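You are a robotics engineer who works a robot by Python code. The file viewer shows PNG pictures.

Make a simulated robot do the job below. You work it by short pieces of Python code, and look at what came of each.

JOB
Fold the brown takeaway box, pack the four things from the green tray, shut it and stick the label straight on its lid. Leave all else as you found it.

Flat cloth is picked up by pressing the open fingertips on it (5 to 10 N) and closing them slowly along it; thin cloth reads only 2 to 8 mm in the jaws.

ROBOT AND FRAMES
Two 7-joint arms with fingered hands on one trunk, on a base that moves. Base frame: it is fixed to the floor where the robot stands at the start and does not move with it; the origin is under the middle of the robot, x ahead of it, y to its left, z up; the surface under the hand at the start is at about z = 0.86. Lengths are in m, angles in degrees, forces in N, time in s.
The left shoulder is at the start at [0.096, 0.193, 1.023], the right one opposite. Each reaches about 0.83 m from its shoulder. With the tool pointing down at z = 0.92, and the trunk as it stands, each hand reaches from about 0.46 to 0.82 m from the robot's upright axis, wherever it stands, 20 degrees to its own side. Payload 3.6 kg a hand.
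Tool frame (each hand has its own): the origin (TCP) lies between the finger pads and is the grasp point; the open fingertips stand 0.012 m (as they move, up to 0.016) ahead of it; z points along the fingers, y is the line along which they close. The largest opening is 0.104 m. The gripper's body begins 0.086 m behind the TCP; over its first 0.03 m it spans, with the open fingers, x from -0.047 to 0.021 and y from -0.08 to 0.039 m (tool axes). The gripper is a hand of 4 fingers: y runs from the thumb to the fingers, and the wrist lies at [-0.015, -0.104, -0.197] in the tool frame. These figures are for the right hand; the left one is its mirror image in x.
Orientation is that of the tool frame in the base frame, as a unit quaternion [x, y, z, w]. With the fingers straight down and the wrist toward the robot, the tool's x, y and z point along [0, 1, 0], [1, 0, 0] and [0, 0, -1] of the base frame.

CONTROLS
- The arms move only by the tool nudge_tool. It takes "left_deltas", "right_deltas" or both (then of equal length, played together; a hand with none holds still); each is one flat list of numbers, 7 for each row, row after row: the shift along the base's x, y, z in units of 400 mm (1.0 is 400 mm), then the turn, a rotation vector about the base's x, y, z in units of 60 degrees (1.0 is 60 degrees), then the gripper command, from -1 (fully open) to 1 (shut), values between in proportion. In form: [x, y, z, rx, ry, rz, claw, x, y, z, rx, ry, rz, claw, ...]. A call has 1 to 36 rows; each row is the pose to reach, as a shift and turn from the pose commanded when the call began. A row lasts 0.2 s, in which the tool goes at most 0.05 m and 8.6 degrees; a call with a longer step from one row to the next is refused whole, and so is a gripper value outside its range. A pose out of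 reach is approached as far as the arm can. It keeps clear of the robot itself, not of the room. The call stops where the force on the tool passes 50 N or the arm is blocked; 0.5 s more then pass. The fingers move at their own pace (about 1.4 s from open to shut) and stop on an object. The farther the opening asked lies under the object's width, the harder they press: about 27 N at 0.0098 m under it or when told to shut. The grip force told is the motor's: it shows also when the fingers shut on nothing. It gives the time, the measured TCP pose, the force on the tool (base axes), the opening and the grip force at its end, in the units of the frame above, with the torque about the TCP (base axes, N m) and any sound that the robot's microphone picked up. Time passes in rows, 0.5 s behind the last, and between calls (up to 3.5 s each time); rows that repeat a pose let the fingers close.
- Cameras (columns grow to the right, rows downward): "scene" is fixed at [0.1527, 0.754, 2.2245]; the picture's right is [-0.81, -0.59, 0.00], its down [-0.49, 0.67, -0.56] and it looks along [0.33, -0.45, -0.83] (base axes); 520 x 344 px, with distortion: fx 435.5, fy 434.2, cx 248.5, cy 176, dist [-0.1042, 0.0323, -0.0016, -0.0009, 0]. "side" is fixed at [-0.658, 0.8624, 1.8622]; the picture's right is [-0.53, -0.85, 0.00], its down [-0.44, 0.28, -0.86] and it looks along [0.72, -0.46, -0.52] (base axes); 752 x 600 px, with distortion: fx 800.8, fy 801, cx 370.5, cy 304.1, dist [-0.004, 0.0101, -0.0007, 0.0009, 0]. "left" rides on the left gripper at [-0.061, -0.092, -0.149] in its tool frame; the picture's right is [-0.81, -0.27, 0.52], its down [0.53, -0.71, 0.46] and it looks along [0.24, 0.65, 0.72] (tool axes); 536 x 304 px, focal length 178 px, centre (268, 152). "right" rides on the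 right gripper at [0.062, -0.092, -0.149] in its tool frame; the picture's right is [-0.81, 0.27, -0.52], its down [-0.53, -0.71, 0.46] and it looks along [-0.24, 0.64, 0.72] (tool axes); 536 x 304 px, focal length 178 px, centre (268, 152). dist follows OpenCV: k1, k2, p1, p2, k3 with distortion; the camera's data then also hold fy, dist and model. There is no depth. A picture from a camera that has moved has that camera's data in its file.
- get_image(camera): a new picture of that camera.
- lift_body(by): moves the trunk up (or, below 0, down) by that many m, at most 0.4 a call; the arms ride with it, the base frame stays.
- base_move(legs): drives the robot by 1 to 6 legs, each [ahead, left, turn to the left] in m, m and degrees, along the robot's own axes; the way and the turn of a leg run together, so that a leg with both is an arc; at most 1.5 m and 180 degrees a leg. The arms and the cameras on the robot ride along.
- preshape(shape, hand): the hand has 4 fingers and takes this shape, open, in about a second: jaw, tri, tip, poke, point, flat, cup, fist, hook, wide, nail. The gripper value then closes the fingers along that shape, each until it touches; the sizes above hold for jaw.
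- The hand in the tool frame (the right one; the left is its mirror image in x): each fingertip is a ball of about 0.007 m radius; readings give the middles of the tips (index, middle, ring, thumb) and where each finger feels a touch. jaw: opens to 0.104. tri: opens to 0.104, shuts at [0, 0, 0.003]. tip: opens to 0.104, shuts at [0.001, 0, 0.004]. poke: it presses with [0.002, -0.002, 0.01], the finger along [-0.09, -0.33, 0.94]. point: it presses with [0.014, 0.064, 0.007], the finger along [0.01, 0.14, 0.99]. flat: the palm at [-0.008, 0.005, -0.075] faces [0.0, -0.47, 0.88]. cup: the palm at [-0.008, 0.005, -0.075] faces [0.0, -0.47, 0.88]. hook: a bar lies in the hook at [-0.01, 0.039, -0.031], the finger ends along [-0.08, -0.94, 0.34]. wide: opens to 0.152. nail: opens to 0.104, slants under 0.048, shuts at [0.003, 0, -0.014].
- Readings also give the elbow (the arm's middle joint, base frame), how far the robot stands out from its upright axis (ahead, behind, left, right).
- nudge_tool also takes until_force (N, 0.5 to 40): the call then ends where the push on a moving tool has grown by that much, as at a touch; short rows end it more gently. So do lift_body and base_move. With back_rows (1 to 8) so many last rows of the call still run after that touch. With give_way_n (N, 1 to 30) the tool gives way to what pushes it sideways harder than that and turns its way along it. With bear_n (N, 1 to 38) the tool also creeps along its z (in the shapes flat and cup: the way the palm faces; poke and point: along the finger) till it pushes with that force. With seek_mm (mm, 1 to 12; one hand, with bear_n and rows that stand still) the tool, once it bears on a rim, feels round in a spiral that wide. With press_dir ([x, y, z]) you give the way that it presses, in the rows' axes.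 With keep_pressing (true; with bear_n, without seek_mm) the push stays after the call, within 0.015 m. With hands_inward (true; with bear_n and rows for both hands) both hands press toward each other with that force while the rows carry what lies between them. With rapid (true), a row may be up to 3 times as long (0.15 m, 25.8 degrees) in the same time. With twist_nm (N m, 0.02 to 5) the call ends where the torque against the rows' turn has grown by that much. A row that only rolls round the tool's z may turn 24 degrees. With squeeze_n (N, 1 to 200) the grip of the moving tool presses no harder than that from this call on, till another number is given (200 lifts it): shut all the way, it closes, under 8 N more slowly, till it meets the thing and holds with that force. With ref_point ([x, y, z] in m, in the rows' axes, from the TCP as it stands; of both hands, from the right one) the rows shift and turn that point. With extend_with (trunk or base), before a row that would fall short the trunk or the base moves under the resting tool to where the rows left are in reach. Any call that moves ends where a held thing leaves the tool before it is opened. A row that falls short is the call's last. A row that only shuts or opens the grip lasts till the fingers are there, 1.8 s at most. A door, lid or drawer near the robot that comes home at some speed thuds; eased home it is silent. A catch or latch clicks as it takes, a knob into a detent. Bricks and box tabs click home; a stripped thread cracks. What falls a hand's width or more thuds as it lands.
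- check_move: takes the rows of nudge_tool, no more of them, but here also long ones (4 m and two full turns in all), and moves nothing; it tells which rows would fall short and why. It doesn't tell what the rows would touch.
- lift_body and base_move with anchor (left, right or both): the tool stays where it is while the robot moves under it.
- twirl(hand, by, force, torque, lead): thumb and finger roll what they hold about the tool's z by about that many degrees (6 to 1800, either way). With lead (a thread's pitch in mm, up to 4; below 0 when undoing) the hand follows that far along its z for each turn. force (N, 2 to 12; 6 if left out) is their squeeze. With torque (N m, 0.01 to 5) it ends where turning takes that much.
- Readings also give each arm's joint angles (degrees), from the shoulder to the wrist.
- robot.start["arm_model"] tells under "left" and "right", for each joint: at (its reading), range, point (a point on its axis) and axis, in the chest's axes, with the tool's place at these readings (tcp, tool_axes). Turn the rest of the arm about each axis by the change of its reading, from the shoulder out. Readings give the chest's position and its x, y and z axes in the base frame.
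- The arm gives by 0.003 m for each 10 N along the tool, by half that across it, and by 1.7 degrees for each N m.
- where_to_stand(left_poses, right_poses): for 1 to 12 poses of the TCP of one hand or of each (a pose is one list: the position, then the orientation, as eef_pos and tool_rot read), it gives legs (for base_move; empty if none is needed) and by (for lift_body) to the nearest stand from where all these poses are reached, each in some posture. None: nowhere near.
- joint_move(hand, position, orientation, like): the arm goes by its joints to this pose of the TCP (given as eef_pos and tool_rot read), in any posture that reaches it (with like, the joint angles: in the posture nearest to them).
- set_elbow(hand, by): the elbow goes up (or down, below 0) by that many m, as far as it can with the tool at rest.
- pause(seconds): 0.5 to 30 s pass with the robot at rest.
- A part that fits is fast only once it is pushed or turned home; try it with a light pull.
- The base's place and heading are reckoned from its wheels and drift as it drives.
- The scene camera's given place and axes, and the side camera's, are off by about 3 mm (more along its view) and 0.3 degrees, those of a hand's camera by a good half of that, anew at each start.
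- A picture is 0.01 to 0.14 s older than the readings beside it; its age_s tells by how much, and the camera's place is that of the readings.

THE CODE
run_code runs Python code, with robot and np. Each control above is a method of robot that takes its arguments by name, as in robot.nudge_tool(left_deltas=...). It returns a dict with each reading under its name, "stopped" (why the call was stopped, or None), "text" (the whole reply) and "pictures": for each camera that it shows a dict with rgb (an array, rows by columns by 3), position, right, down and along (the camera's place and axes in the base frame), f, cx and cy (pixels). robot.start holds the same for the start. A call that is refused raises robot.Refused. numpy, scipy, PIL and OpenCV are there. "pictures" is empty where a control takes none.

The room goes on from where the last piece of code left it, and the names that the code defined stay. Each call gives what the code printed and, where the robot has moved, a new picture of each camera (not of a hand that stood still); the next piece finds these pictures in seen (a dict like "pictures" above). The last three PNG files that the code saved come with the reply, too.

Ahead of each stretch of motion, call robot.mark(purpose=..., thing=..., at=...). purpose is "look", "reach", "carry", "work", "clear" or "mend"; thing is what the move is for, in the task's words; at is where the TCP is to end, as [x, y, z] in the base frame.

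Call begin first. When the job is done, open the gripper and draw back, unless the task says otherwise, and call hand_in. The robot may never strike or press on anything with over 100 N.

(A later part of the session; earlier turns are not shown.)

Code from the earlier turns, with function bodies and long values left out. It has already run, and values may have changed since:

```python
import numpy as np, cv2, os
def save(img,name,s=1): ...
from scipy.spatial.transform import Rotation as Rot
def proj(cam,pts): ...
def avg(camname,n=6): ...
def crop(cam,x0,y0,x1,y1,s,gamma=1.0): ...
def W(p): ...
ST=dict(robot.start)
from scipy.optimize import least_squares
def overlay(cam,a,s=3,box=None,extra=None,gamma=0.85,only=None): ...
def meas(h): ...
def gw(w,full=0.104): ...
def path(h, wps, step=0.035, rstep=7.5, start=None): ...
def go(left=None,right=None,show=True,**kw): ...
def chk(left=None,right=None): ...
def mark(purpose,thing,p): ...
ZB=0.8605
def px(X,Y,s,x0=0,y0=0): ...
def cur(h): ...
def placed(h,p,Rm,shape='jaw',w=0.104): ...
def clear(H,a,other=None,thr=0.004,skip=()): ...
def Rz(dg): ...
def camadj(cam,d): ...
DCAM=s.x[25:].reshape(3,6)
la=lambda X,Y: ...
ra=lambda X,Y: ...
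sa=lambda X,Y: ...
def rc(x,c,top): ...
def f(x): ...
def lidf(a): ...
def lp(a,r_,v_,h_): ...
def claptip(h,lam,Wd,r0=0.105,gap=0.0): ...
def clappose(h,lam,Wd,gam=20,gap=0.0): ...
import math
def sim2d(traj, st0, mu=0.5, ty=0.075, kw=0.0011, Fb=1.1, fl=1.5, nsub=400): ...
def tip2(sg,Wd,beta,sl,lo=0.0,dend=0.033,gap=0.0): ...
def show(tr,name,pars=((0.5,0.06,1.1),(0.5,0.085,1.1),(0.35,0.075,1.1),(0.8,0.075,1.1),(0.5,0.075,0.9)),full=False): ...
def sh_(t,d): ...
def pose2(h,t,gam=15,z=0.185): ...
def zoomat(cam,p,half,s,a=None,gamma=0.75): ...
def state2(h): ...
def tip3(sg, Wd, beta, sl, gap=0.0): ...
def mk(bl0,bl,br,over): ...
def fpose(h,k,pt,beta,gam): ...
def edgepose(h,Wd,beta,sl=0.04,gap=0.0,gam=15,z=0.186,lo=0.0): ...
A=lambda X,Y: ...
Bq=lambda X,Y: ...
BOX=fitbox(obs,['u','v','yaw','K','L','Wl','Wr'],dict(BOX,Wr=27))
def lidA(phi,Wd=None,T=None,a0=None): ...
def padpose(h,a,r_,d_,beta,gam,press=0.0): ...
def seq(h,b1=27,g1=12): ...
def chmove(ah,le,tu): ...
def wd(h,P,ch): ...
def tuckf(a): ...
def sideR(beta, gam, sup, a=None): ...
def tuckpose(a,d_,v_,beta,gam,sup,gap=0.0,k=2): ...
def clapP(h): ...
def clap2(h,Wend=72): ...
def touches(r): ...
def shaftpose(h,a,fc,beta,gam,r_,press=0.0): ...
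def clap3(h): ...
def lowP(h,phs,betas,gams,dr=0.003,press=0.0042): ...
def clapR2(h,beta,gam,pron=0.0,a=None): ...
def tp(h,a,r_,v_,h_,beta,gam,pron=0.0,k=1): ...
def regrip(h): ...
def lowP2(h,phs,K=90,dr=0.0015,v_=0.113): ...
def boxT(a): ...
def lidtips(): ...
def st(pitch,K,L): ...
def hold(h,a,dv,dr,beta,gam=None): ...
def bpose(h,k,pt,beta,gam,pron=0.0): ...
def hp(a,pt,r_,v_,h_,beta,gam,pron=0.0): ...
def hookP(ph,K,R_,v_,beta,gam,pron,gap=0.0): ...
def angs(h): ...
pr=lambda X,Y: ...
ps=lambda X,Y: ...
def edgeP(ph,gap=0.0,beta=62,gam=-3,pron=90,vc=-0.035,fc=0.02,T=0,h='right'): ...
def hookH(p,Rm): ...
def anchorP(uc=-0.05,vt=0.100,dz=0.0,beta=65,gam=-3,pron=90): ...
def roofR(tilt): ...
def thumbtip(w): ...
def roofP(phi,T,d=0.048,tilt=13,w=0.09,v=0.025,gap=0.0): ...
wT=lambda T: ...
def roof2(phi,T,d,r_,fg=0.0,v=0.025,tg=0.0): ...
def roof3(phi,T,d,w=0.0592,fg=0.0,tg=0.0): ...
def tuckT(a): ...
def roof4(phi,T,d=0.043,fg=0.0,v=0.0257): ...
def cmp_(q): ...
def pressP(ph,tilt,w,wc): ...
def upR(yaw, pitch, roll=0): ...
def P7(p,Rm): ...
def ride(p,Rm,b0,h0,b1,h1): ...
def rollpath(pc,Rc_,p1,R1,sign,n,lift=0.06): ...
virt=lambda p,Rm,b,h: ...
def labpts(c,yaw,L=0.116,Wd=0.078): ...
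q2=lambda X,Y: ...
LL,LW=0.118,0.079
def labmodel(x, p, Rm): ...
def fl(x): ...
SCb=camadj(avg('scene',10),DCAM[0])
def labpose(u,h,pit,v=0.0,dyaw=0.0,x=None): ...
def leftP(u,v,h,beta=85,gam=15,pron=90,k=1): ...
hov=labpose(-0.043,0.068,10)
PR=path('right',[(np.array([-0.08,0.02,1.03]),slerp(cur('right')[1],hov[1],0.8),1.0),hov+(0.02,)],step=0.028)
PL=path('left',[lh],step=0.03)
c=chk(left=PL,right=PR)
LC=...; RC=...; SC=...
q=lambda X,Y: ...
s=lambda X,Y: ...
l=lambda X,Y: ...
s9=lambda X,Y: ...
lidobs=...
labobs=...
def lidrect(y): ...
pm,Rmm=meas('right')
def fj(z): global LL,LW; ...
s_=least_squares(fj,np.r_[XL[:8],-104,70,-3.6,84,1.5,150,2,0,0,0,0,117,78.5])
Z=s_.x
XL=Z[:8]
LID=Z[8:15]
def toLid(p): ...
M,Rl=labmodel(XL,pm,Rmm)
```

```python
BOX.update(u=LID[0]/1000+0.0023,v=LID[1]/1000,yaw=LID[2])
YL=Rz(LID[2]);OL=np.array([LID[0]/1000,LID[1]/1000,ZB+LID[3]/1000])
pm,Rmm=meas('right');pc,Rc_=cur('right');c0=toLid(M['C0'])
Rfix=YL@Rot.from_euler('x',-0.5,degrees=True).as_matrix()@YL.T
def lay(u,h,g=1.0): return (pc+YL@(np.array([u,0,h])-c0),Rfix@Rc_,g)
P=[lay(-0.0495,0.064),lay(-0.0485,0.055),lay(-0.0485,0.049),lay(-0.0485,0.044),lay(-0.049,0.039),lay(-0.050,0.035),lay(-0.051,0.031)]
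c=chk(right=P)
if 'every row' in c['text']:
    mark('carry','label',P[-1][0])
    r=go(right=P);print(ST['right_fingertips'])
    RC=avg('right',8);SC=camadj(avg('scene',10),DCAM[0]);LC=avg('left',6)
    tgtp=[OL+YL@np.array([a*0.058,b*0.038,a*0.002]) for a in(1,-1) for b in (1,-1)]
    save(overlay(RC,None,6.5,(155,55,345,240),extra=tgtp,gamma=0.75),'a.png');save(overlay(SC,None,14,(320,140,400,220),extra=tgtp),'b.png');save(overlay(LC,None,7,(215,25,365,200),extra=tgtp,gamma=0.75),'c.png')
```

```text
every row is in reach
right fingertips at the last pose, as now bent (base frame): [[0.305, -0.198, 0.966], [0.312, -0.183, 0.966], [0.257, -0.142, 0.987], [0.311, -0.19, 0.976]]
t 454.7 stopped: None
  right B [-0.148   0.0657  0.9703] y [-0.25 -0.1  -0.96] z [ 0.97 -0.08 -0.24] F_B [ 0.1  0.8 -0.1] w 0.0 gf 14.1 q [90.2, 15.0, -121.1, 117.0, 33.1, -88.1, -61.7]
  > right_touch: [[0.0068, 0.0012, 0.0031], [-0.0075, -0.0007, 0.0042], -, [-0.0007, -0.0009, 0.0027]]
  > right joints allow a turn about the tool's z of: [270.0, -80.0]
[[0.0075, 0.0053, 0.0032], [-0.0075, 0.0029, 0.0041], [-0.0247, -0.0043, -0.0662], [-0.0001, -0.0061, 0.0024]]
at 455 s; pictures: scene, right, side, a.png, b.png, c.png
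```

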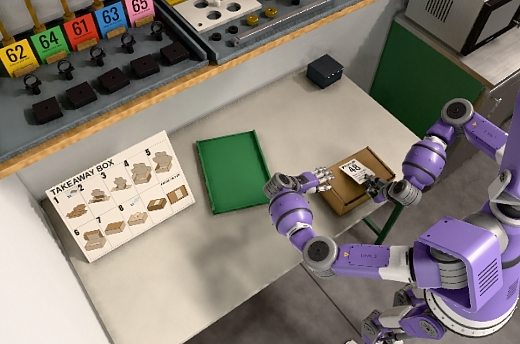

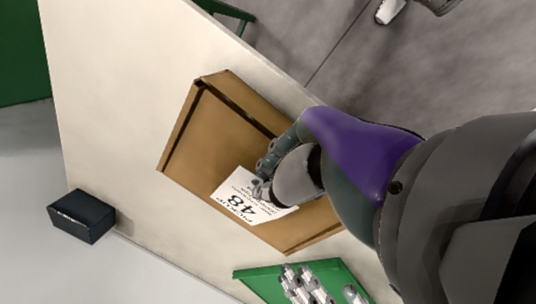

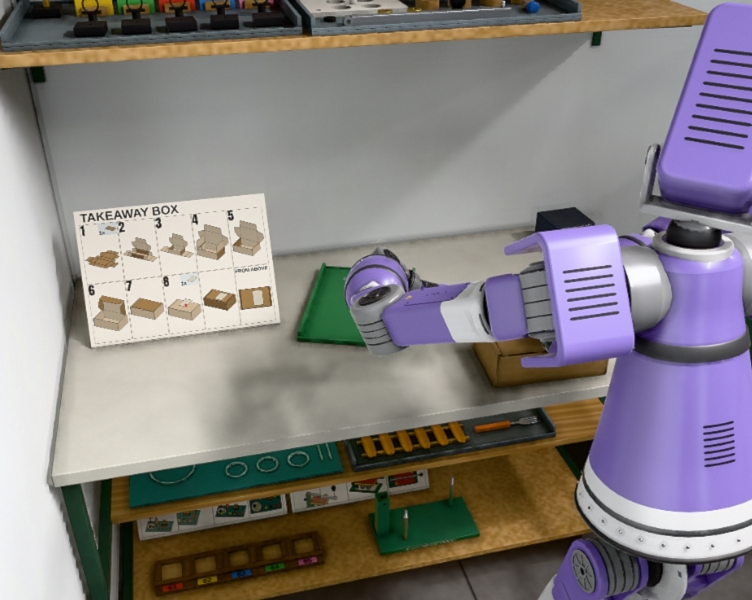

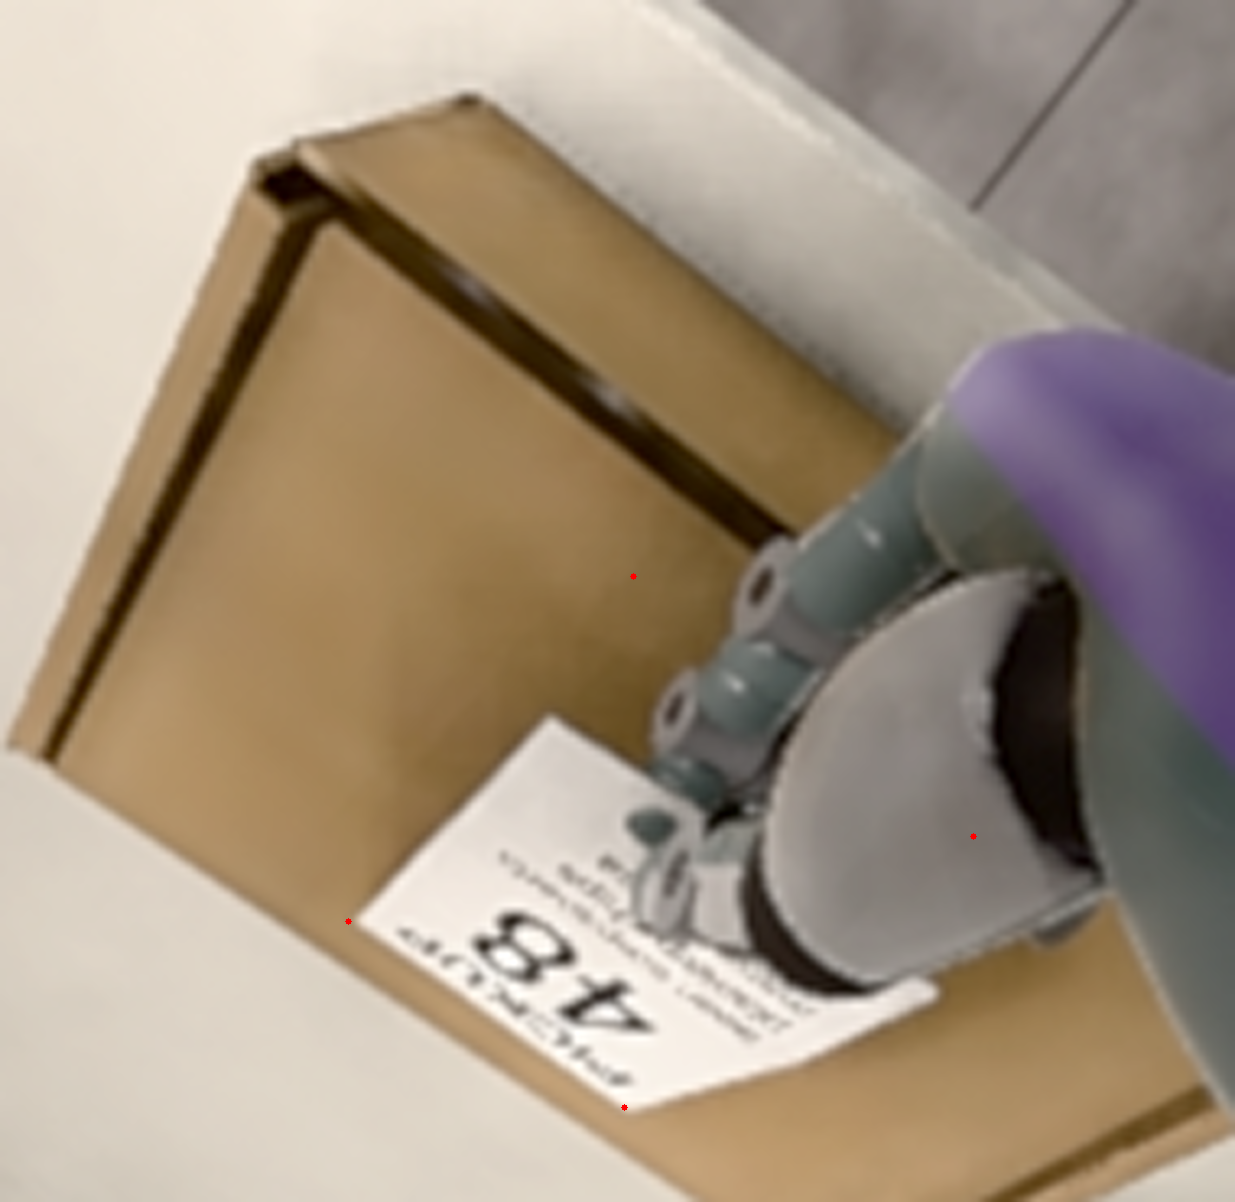

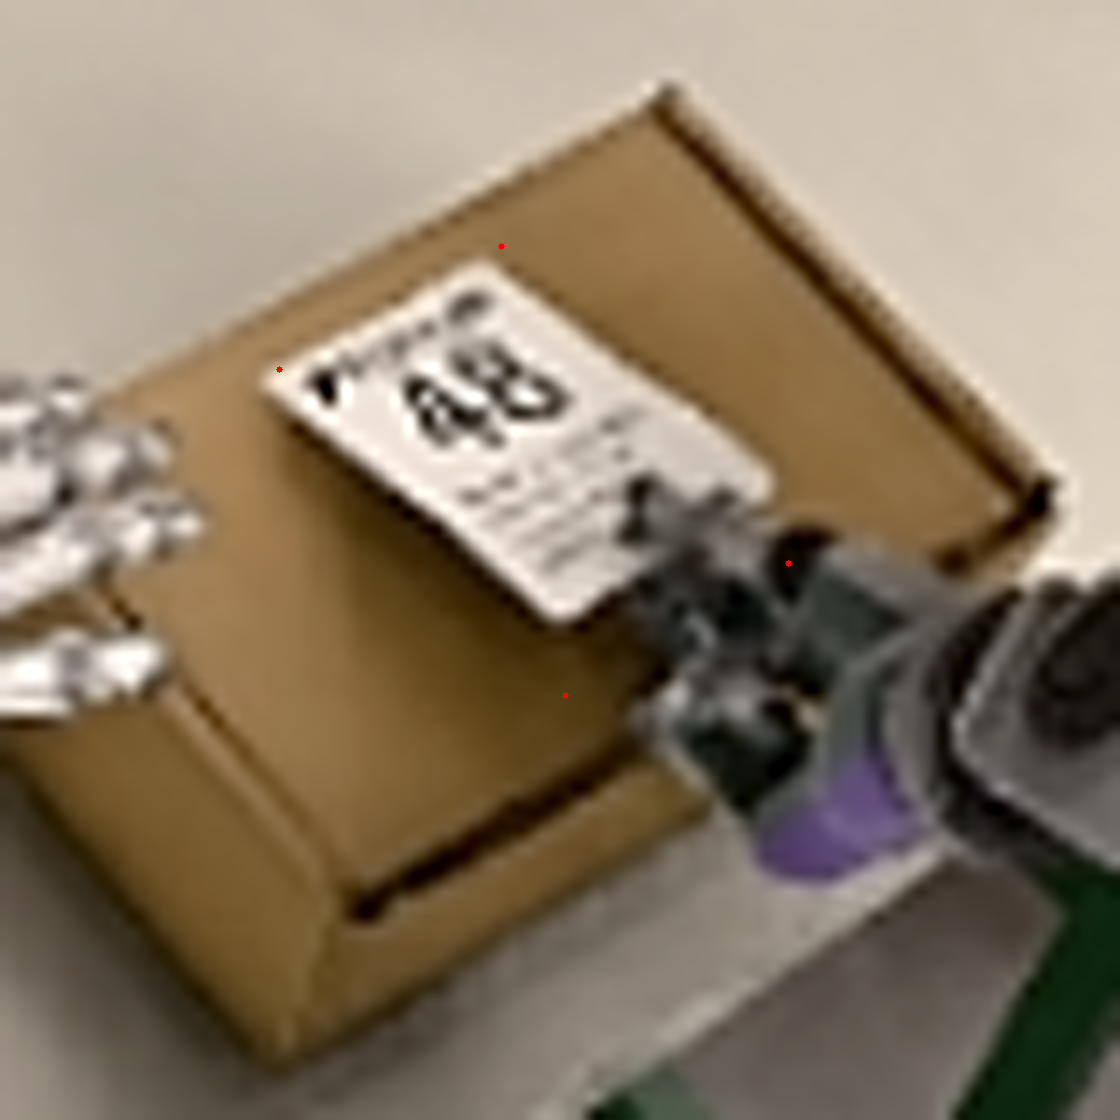

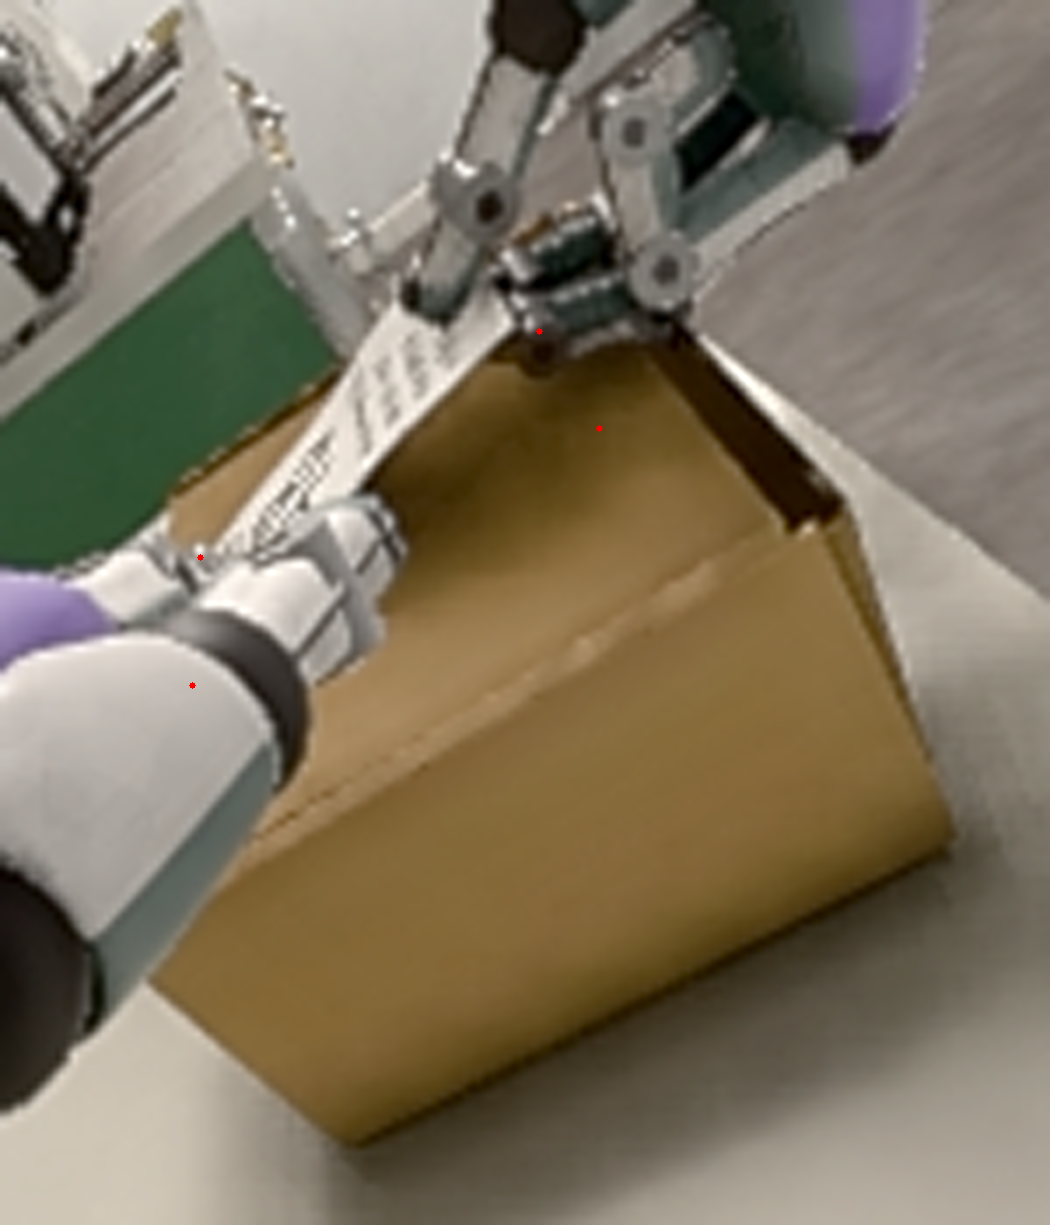

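```python
PL=[leftP(0.040,0.066,0.030),leftP(0.040,0.036,0.028),leftP(0.040,0.012,0.022)]
c=chk(left=PL+[leftP(0.040,0.008,-0.008)])
if 'every row' in c['text']:
    mark('work','label',leftP(0.040,0.008,0)[0])
    PL+=[leftP(0.040,0.008,h) for h in (0.013,0.007,0.002,-0.002,-0.005)]
    PR=[lay(-0.051,0.031)]*3+[lay(-0.0505,0.030),lay(-0.050,0.029),lay(-0.0495,0.028),lay(-0.0495,0.028),lay(-0.0495,0.028)]
    r=go(left=PL,right=PR);touches(r);print(ST['right_fingertips'])
    RC=avg('right',6);SC=camadj(avg('scene',8),DCAM[0]);LC=avg('left',4)
    save(overlay(RC,None,6.5,(155,75,345,270),extra=tgtp,gamma=0.75),'a.png');save(overlay(SC,None,14,(320,140,400,220),extra=tgtp),'b.png');save(crop(LC,215,0,385,175,6,0.75),'c.png')
```

```text
every row is in reach
left fingertips at the last pose, as now bent (base frame): [[0.373, -0.195, 0.948], [0.391, -0.212, 0.944], [0.415, -0.209, 0.947], [0.358, -0.146, 0.96]]
t 456.8 stopped: None
  left B [-0.0747  0.1673  0.9048] y [ 0.02 -0.97  0.23] z [ 0.01 -0.23 -0.97] F_B [0.  0.6 1.6] w 0.096 gf 0.1 q [61.2, 29.1, -66.3, 61.3, -68.8, 59.4, 100.2]
  right B [-0.148   0.0654  0.9694] y [-0.26 -0.1  -0.96] z [ 0.97 -0.08 -0.25] F_B [-2.8 -0.4  6.5] w 0.0 gf 14.3 q [90.1, 15.1, -121.1, 116.6, 33.3, -87.5, -62.1]
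  > left_touch: [-, [0.0103, 0.1052, -0.0147], -, -]
  > right_touch: [[0.0074, 0.001, 0.0026], [-0.0074, -0.0022, 0.0034], -, [-0.0008, -0.001, 0.004]]
  > left joints allow a turn about the tool's z of: [40.0, -30.0]
  > right joints allow a turn about the tool's z of: [270.0, -80.0]
left 1 f 0.0859 n -0.0625 r,v,h [0.0345 0.0073 0.003 ] box [0.0381 0.0073 0.0833]
left deflection n [ 0.6 -2.2  0.3] x [-0.6 -0.3 -1.3]
right 0 f 0.0021 n 0.0018 r,v,h [ 0.117  -0.0088  0.0305] box [-0.0452 -0.0088  0.1081]
right 1 f -0.0003 n 0.0040 r,v,h [0.1155 0.0062 0.0316] box [-0.0438  0.0062  0.1093]
right 3 f 0.0010 n 0.0040 r,v,h [ 0.1152 -0.0005  0.0311] box [-0.0434 -0.0005  0.1088]
[[0.0075, 0.0053, 0.0032], [-0.0082, 0.0016, 0.0042], [-0.0247, -0.0043, -0.0662], [-0.0001, -0.0061, 0.0024]]
at 457 s; pictures: scene, left, side, a.png, b.png, c.png
```

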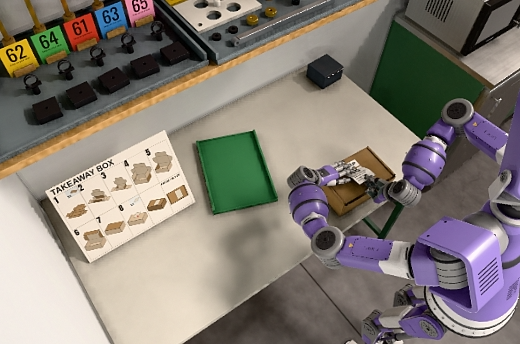

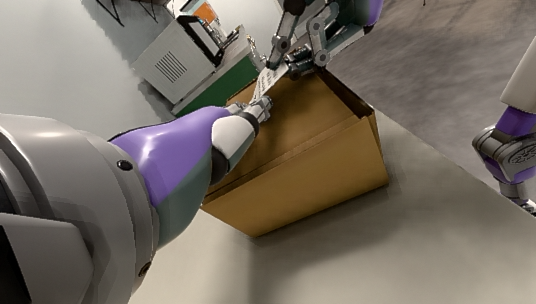

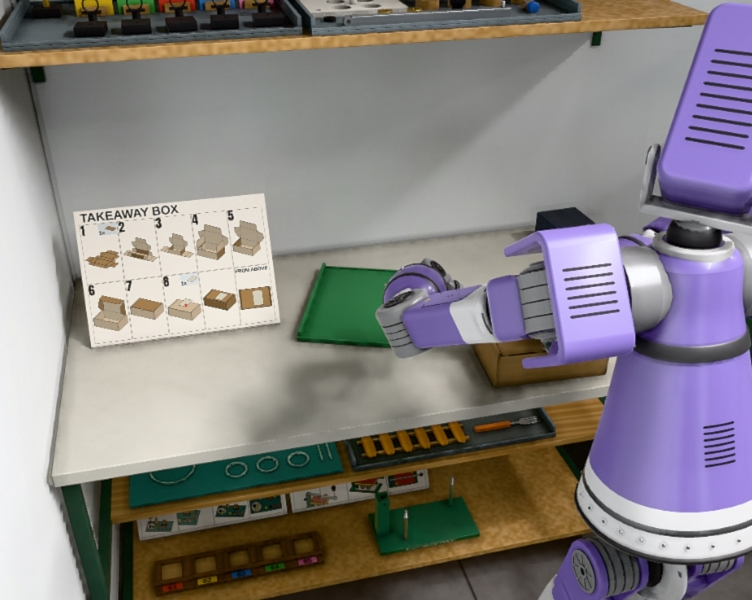

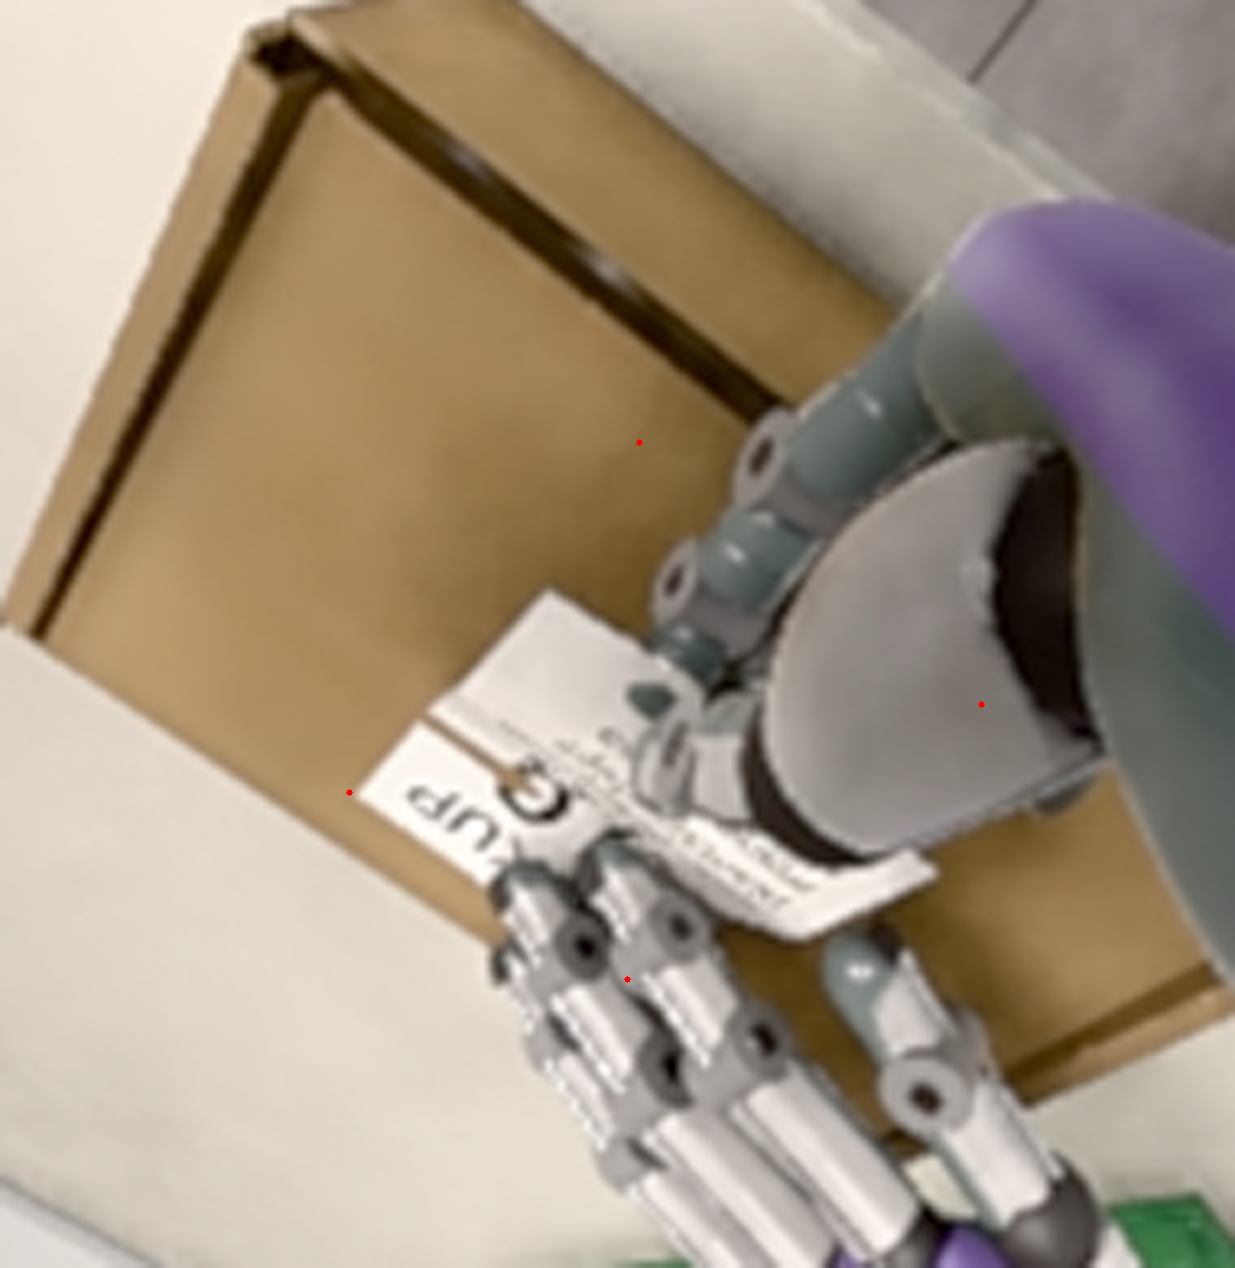

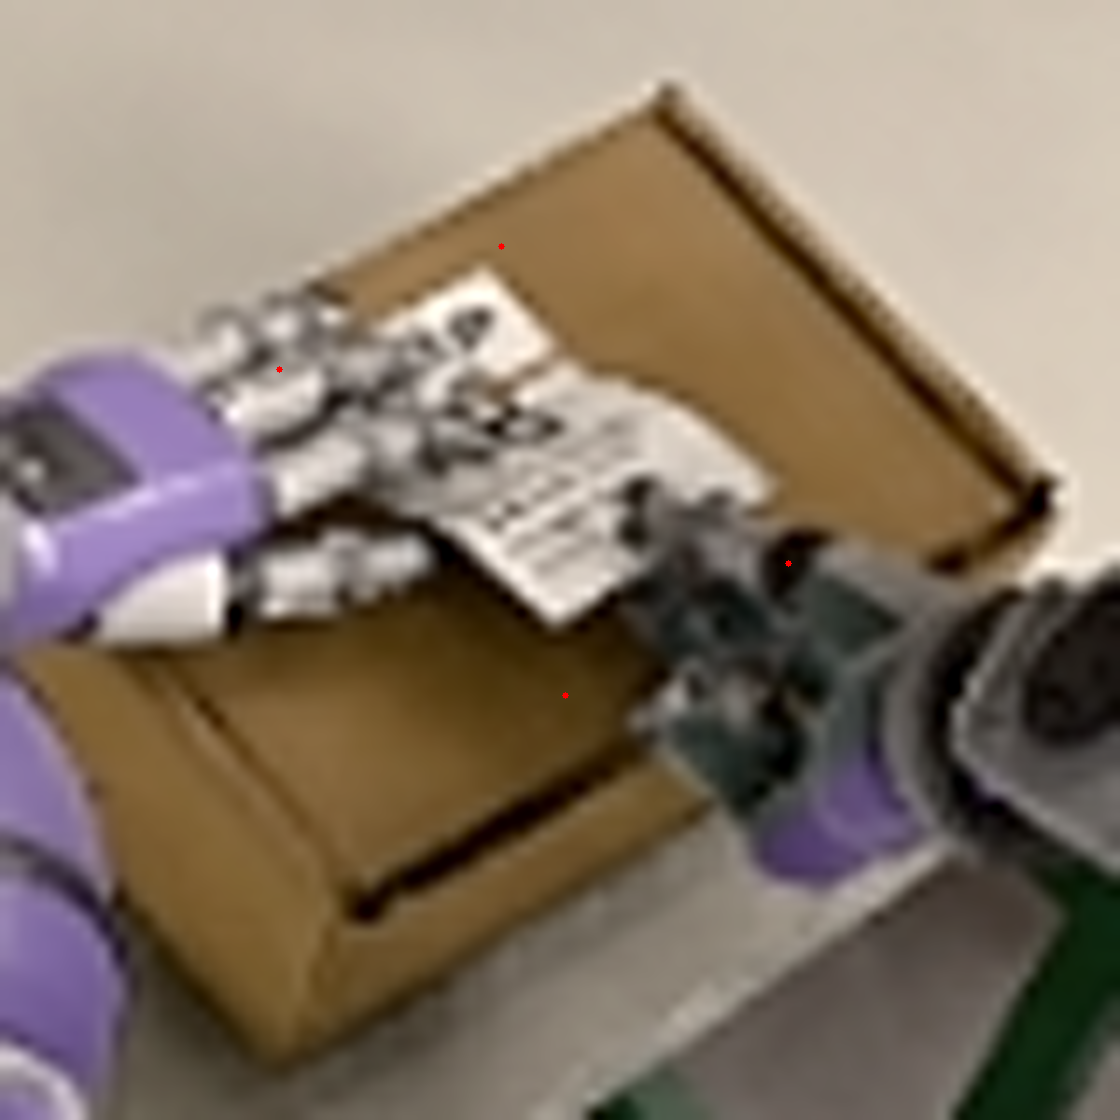

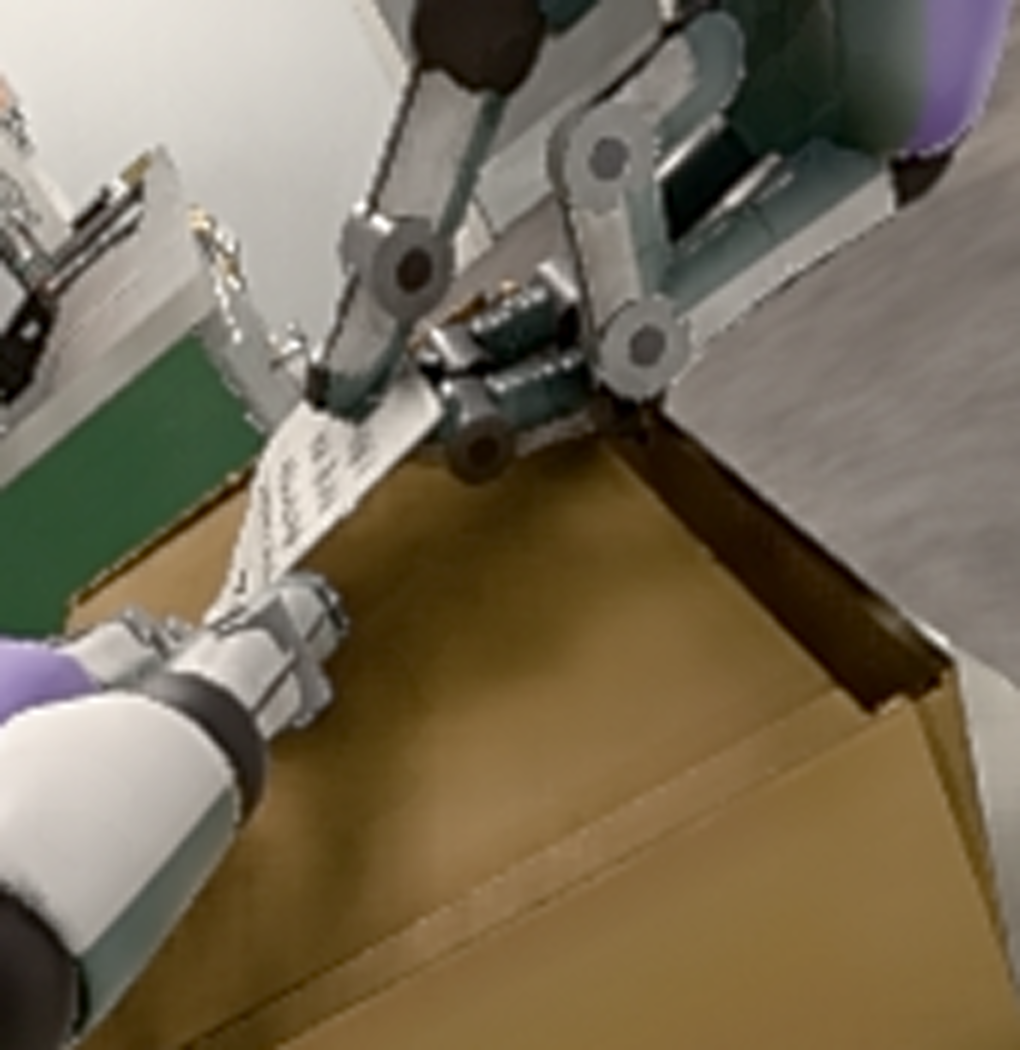

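```python
PR=[lay(-0.050,0.032,gw(0.008)),lay(-0.050,0.036,gw(0.016)),lay(-0.050,0.040,gw(0.018)),lay(-0.052,0.042,gw(0.018)),lay(-0.062,0.043,gw(0.018)),lay(-0.076,0.044,gw(0.018)),lay(-0.094,0.047,gw(0.018)),lay(-0.11,0.055,gw(0.018))]
PL=[leftP(0.040,0.008,-0.008)]+[leftP(0.040,0.008,-0.010)]*7
c=chk(left=PL,right=PR)
if 'every row' in c['text']:
    mark('clear','label',PR[-1][0])
    r=go(left=PL,right=PR);touches(r);print(ST['right_fingertips'])
    RC=avg('right',6);SC=camadj(avg('scene',8),DCAM[0]);LC=avg('left',4)
    save(overlay(RC,None,6.5,(140,85,330,280),extra=tgtp,gamma=0.75),'a.png');save(overlay(SC,None,14,(320,140,400,220),extra=tgtp),'b.png');save(crop(LC,215,0,385,175,6,0.75),'c.png')
```

```text
every row is in reach
left fingertips at the last pose, as now bent (base frame): [[0.373, -0.195, 0.946], [0.39, -0.213, 0.944], [0.415, -0.209, 0.945], [0.358, -0.146, 0.958]]
right fingertips at the last pose, as now bent (base frame): [[0.25, -0.176, 0.99], [0.257, -0.162, 0.991], [0.202, -0.12, 1.011], [0.256, -0.169, 1.0]]
t 458.9 stopped: None
  left B [-0.0737  0.1673  0.9021] y [ 0.02 -0.97  0.25] z [ 0.01 -0.25 -0.97] F_B [-0.5 -0.2  6.7] w 0.096 gf 0.0 q [60.7, 28.8, -65.7, 60.5, -68.1, 59.5, 98.5]
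  right B [-0.2055  0.0679  0.9948] y [-0.25 -0.1  -0.96] z [ 0.97 -0.08 -0.24] F_B [ 0.6 -0.4  0.7] w 0.0196 gf 0.0 q [89.5, 13.3, -119.7, 128.0, 34.4, -99.1, -55.3]
  > left_touch: [-, [0.0099, 0.105, -0.015], [0.0325, 0.0959, -0.0182], -]
  > left joints allow a turn about the tool's z of: [40.0, -30.0]
  > right joints allow a turn about the tool's z of: [280.0, -70.0]
left 1 f 0.0855 n -0.0627 r,v,h [0.0343 0.0082 0.0021] box [0.0384 0.0082 0.0824]
left 2 f 0.0760 n -0.0612 r,v,h [0.0126 0.0197 0.0024] box [0.06   0.0197 0.0834]
left deflection n [ 0.6 -0.2  1.2] x [-0.6  0.1 -0.8]
[[0.0091, 0.0167, 0.0048], [-0.0092, 0.0162, 0.0045], [-0.0252, -0.0078, -0.0552], [0.0009, -0.0173, 0.003]]
at 459 s; pictures: scene, right, side, a.png, b.png, c.png
```

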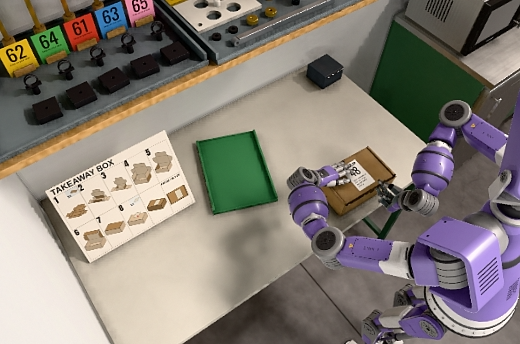

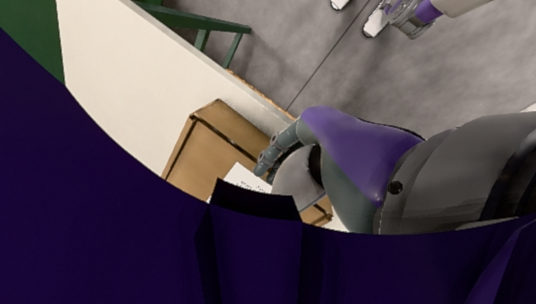

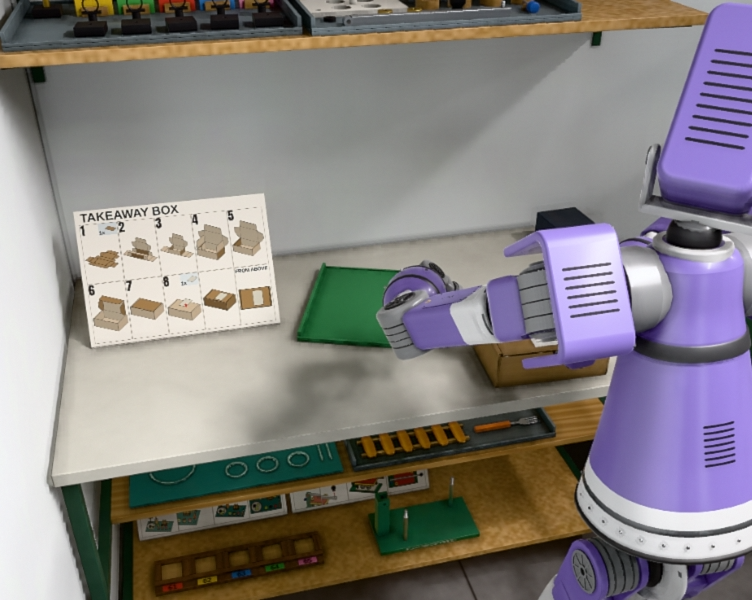

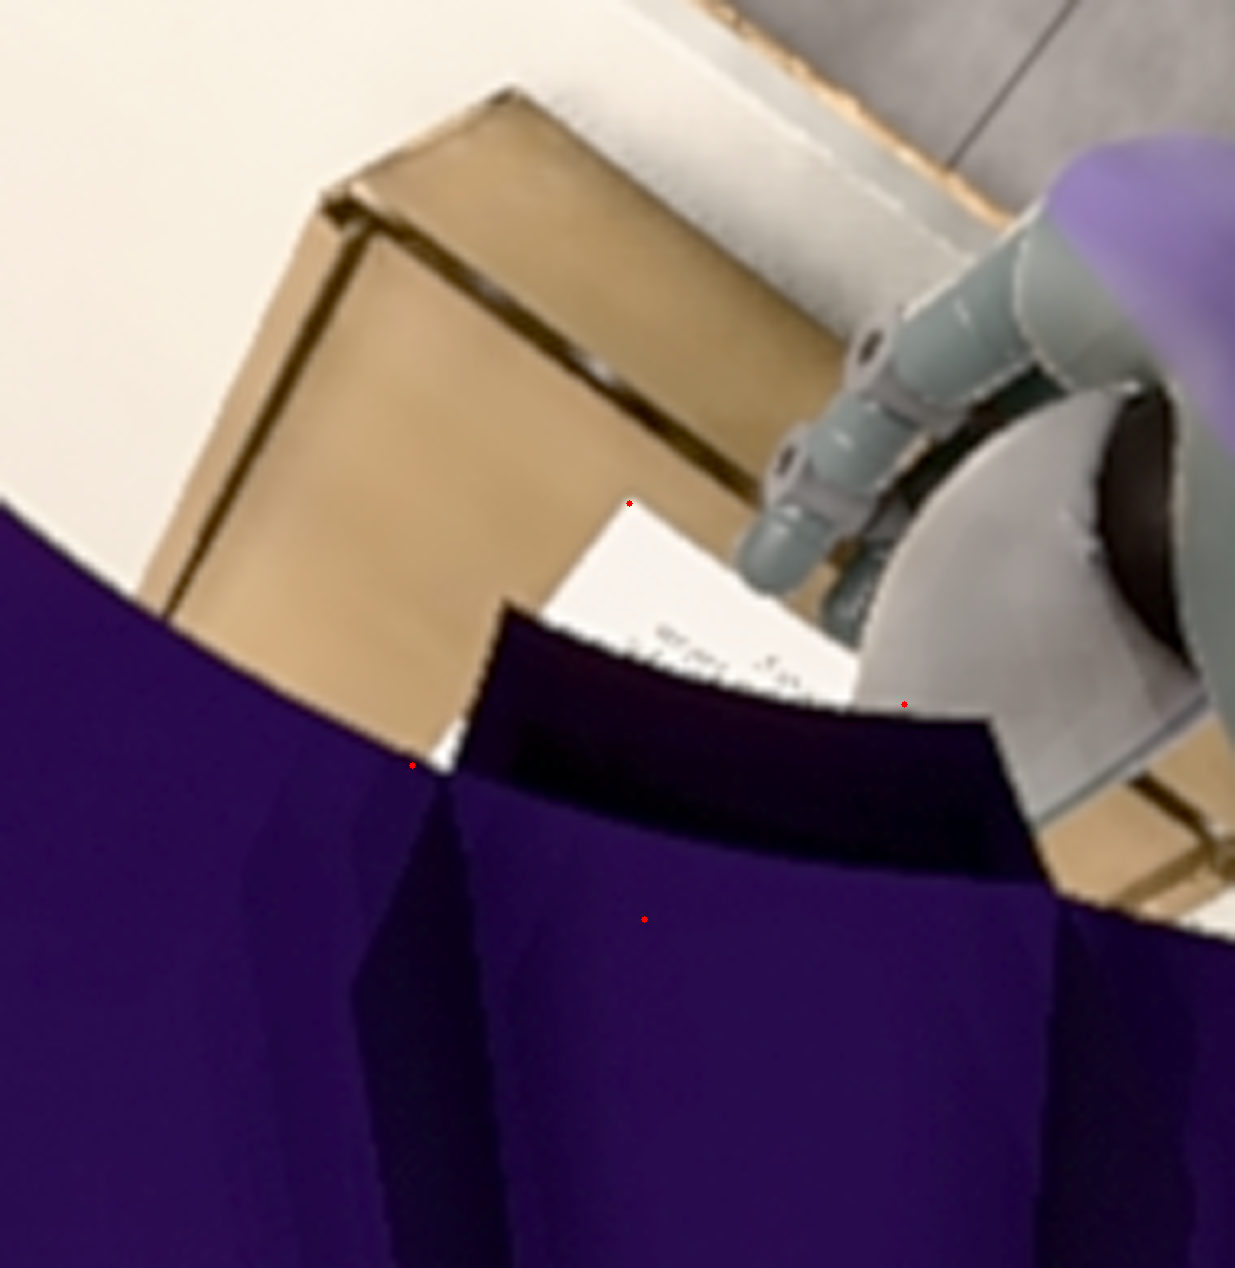

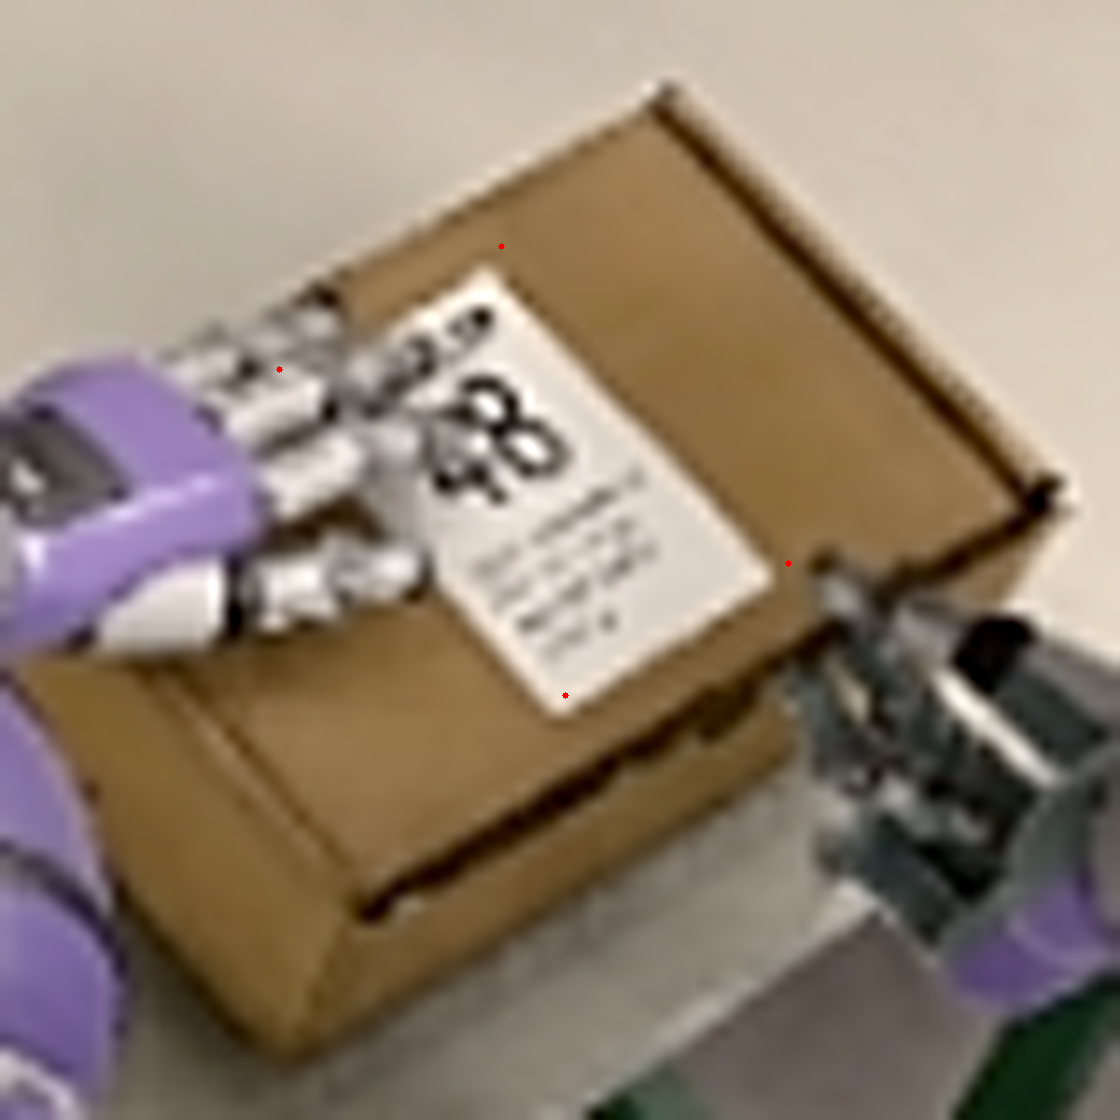

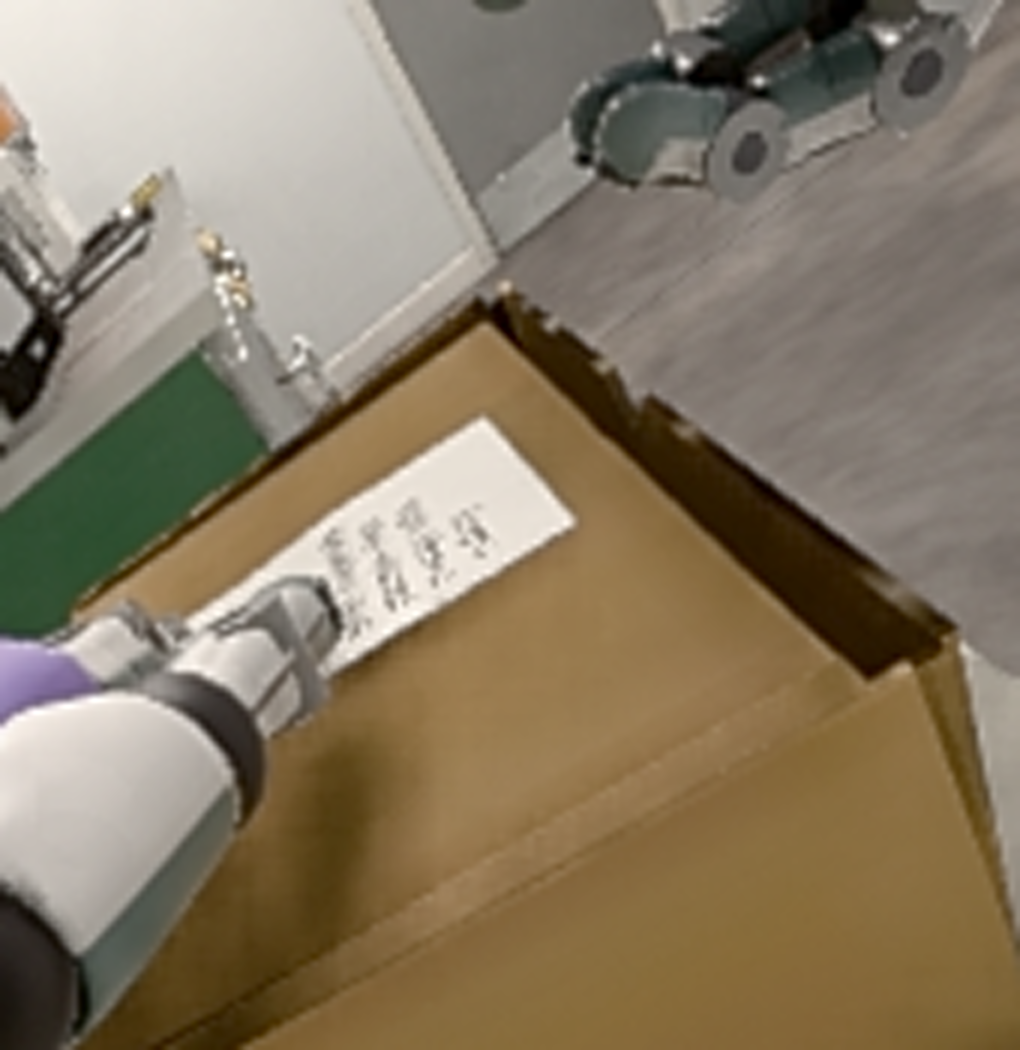

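```python
pc,Rc_=cur('right')
PL=[leftP(0.040,0.008,-0.013),leftP(0.040,0.008,-0.013),leftP(0.040,0.008,-0.003,gam=16),leftP(0.032,0.006,0.008,gam=20),leftP(0.008,0.004,0.008,gam=24),leftP(-0.002,0.002,0.002,gam=24),leftP(-0.002,0.002,-0.007,gam=24),leftP(-0.002,0.002,-0.014,gam=24)]
PR=path('right',[(pc+[-0.005,-0.22,0.03],Rz(-4)@Rc_,-0.2)],step=0.03)
print([clear(placed('left',p,Rm,'flat',0.104),BOX,thr=0.002,skip=('L',)) for p,Rm,g in PL+[leftP(-0.038,0.002,-0.016,gam=24)]])
c=chk(left=PL,right=PR)
if 'every row' in c['text']:
    mark('work','label',PL[-1][0])
    r=go(left=PL,right=PR);touches(r)
    PL=[leftP(-0.002,0.002,-0.004,gam=24),leftP(-0.010,0.002,0.006,gam=24),leftP(-0.030,0.002,0.006,gam=24),leftP(-0.038,0.002,0.0,gam=24),leftP(-0.038,0.002,-0.009,gam=24),leftP(-0.038,0.002,-0.016,gam=24)]
    c=chk(left=PL)
    if 'every row' in c['text'] and not r['stopped']:
        mark('work','label',PL[-1][0])
        r=go(left=PL);touches(r)
    SC=camadj(avg('scene',8),DCAM[0]);LC=avg('left',4)
    save(crop(SC,320,140,400,220,14,0.8),'b.png');save(crop(LC,195,0,385,195,5,0.75),'c.png')
```

```text
[[], [], [], [], [], [], [], [], []]
right hand would fall short: row 6, 7, 8 (row 6: joint 4 at its end (1 is at the shoulder); short by 0.024 m and 0.0 degrees; the last pose is in reach with the trunk moved by -0.4 m; with extend_with the robot looks for a place from which the rows are in reach)
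left fingertips at the last pose, as now bent (base frame): [[0.331, -0.186, 0.943], [0.349, -0.202, 0.939], [0.374, -0.2, 0.941], [0.316, -0.14, 0.962]]
right fingertips at the last pose, as now bent (base frame): [[0.175, -0.386, 1.009], [0.182, -0.369, 1.007], [0.143, -0.329, 1.042], [0.187, -0.377, 1.04]]
at 459 s; pictures: scene, side
```

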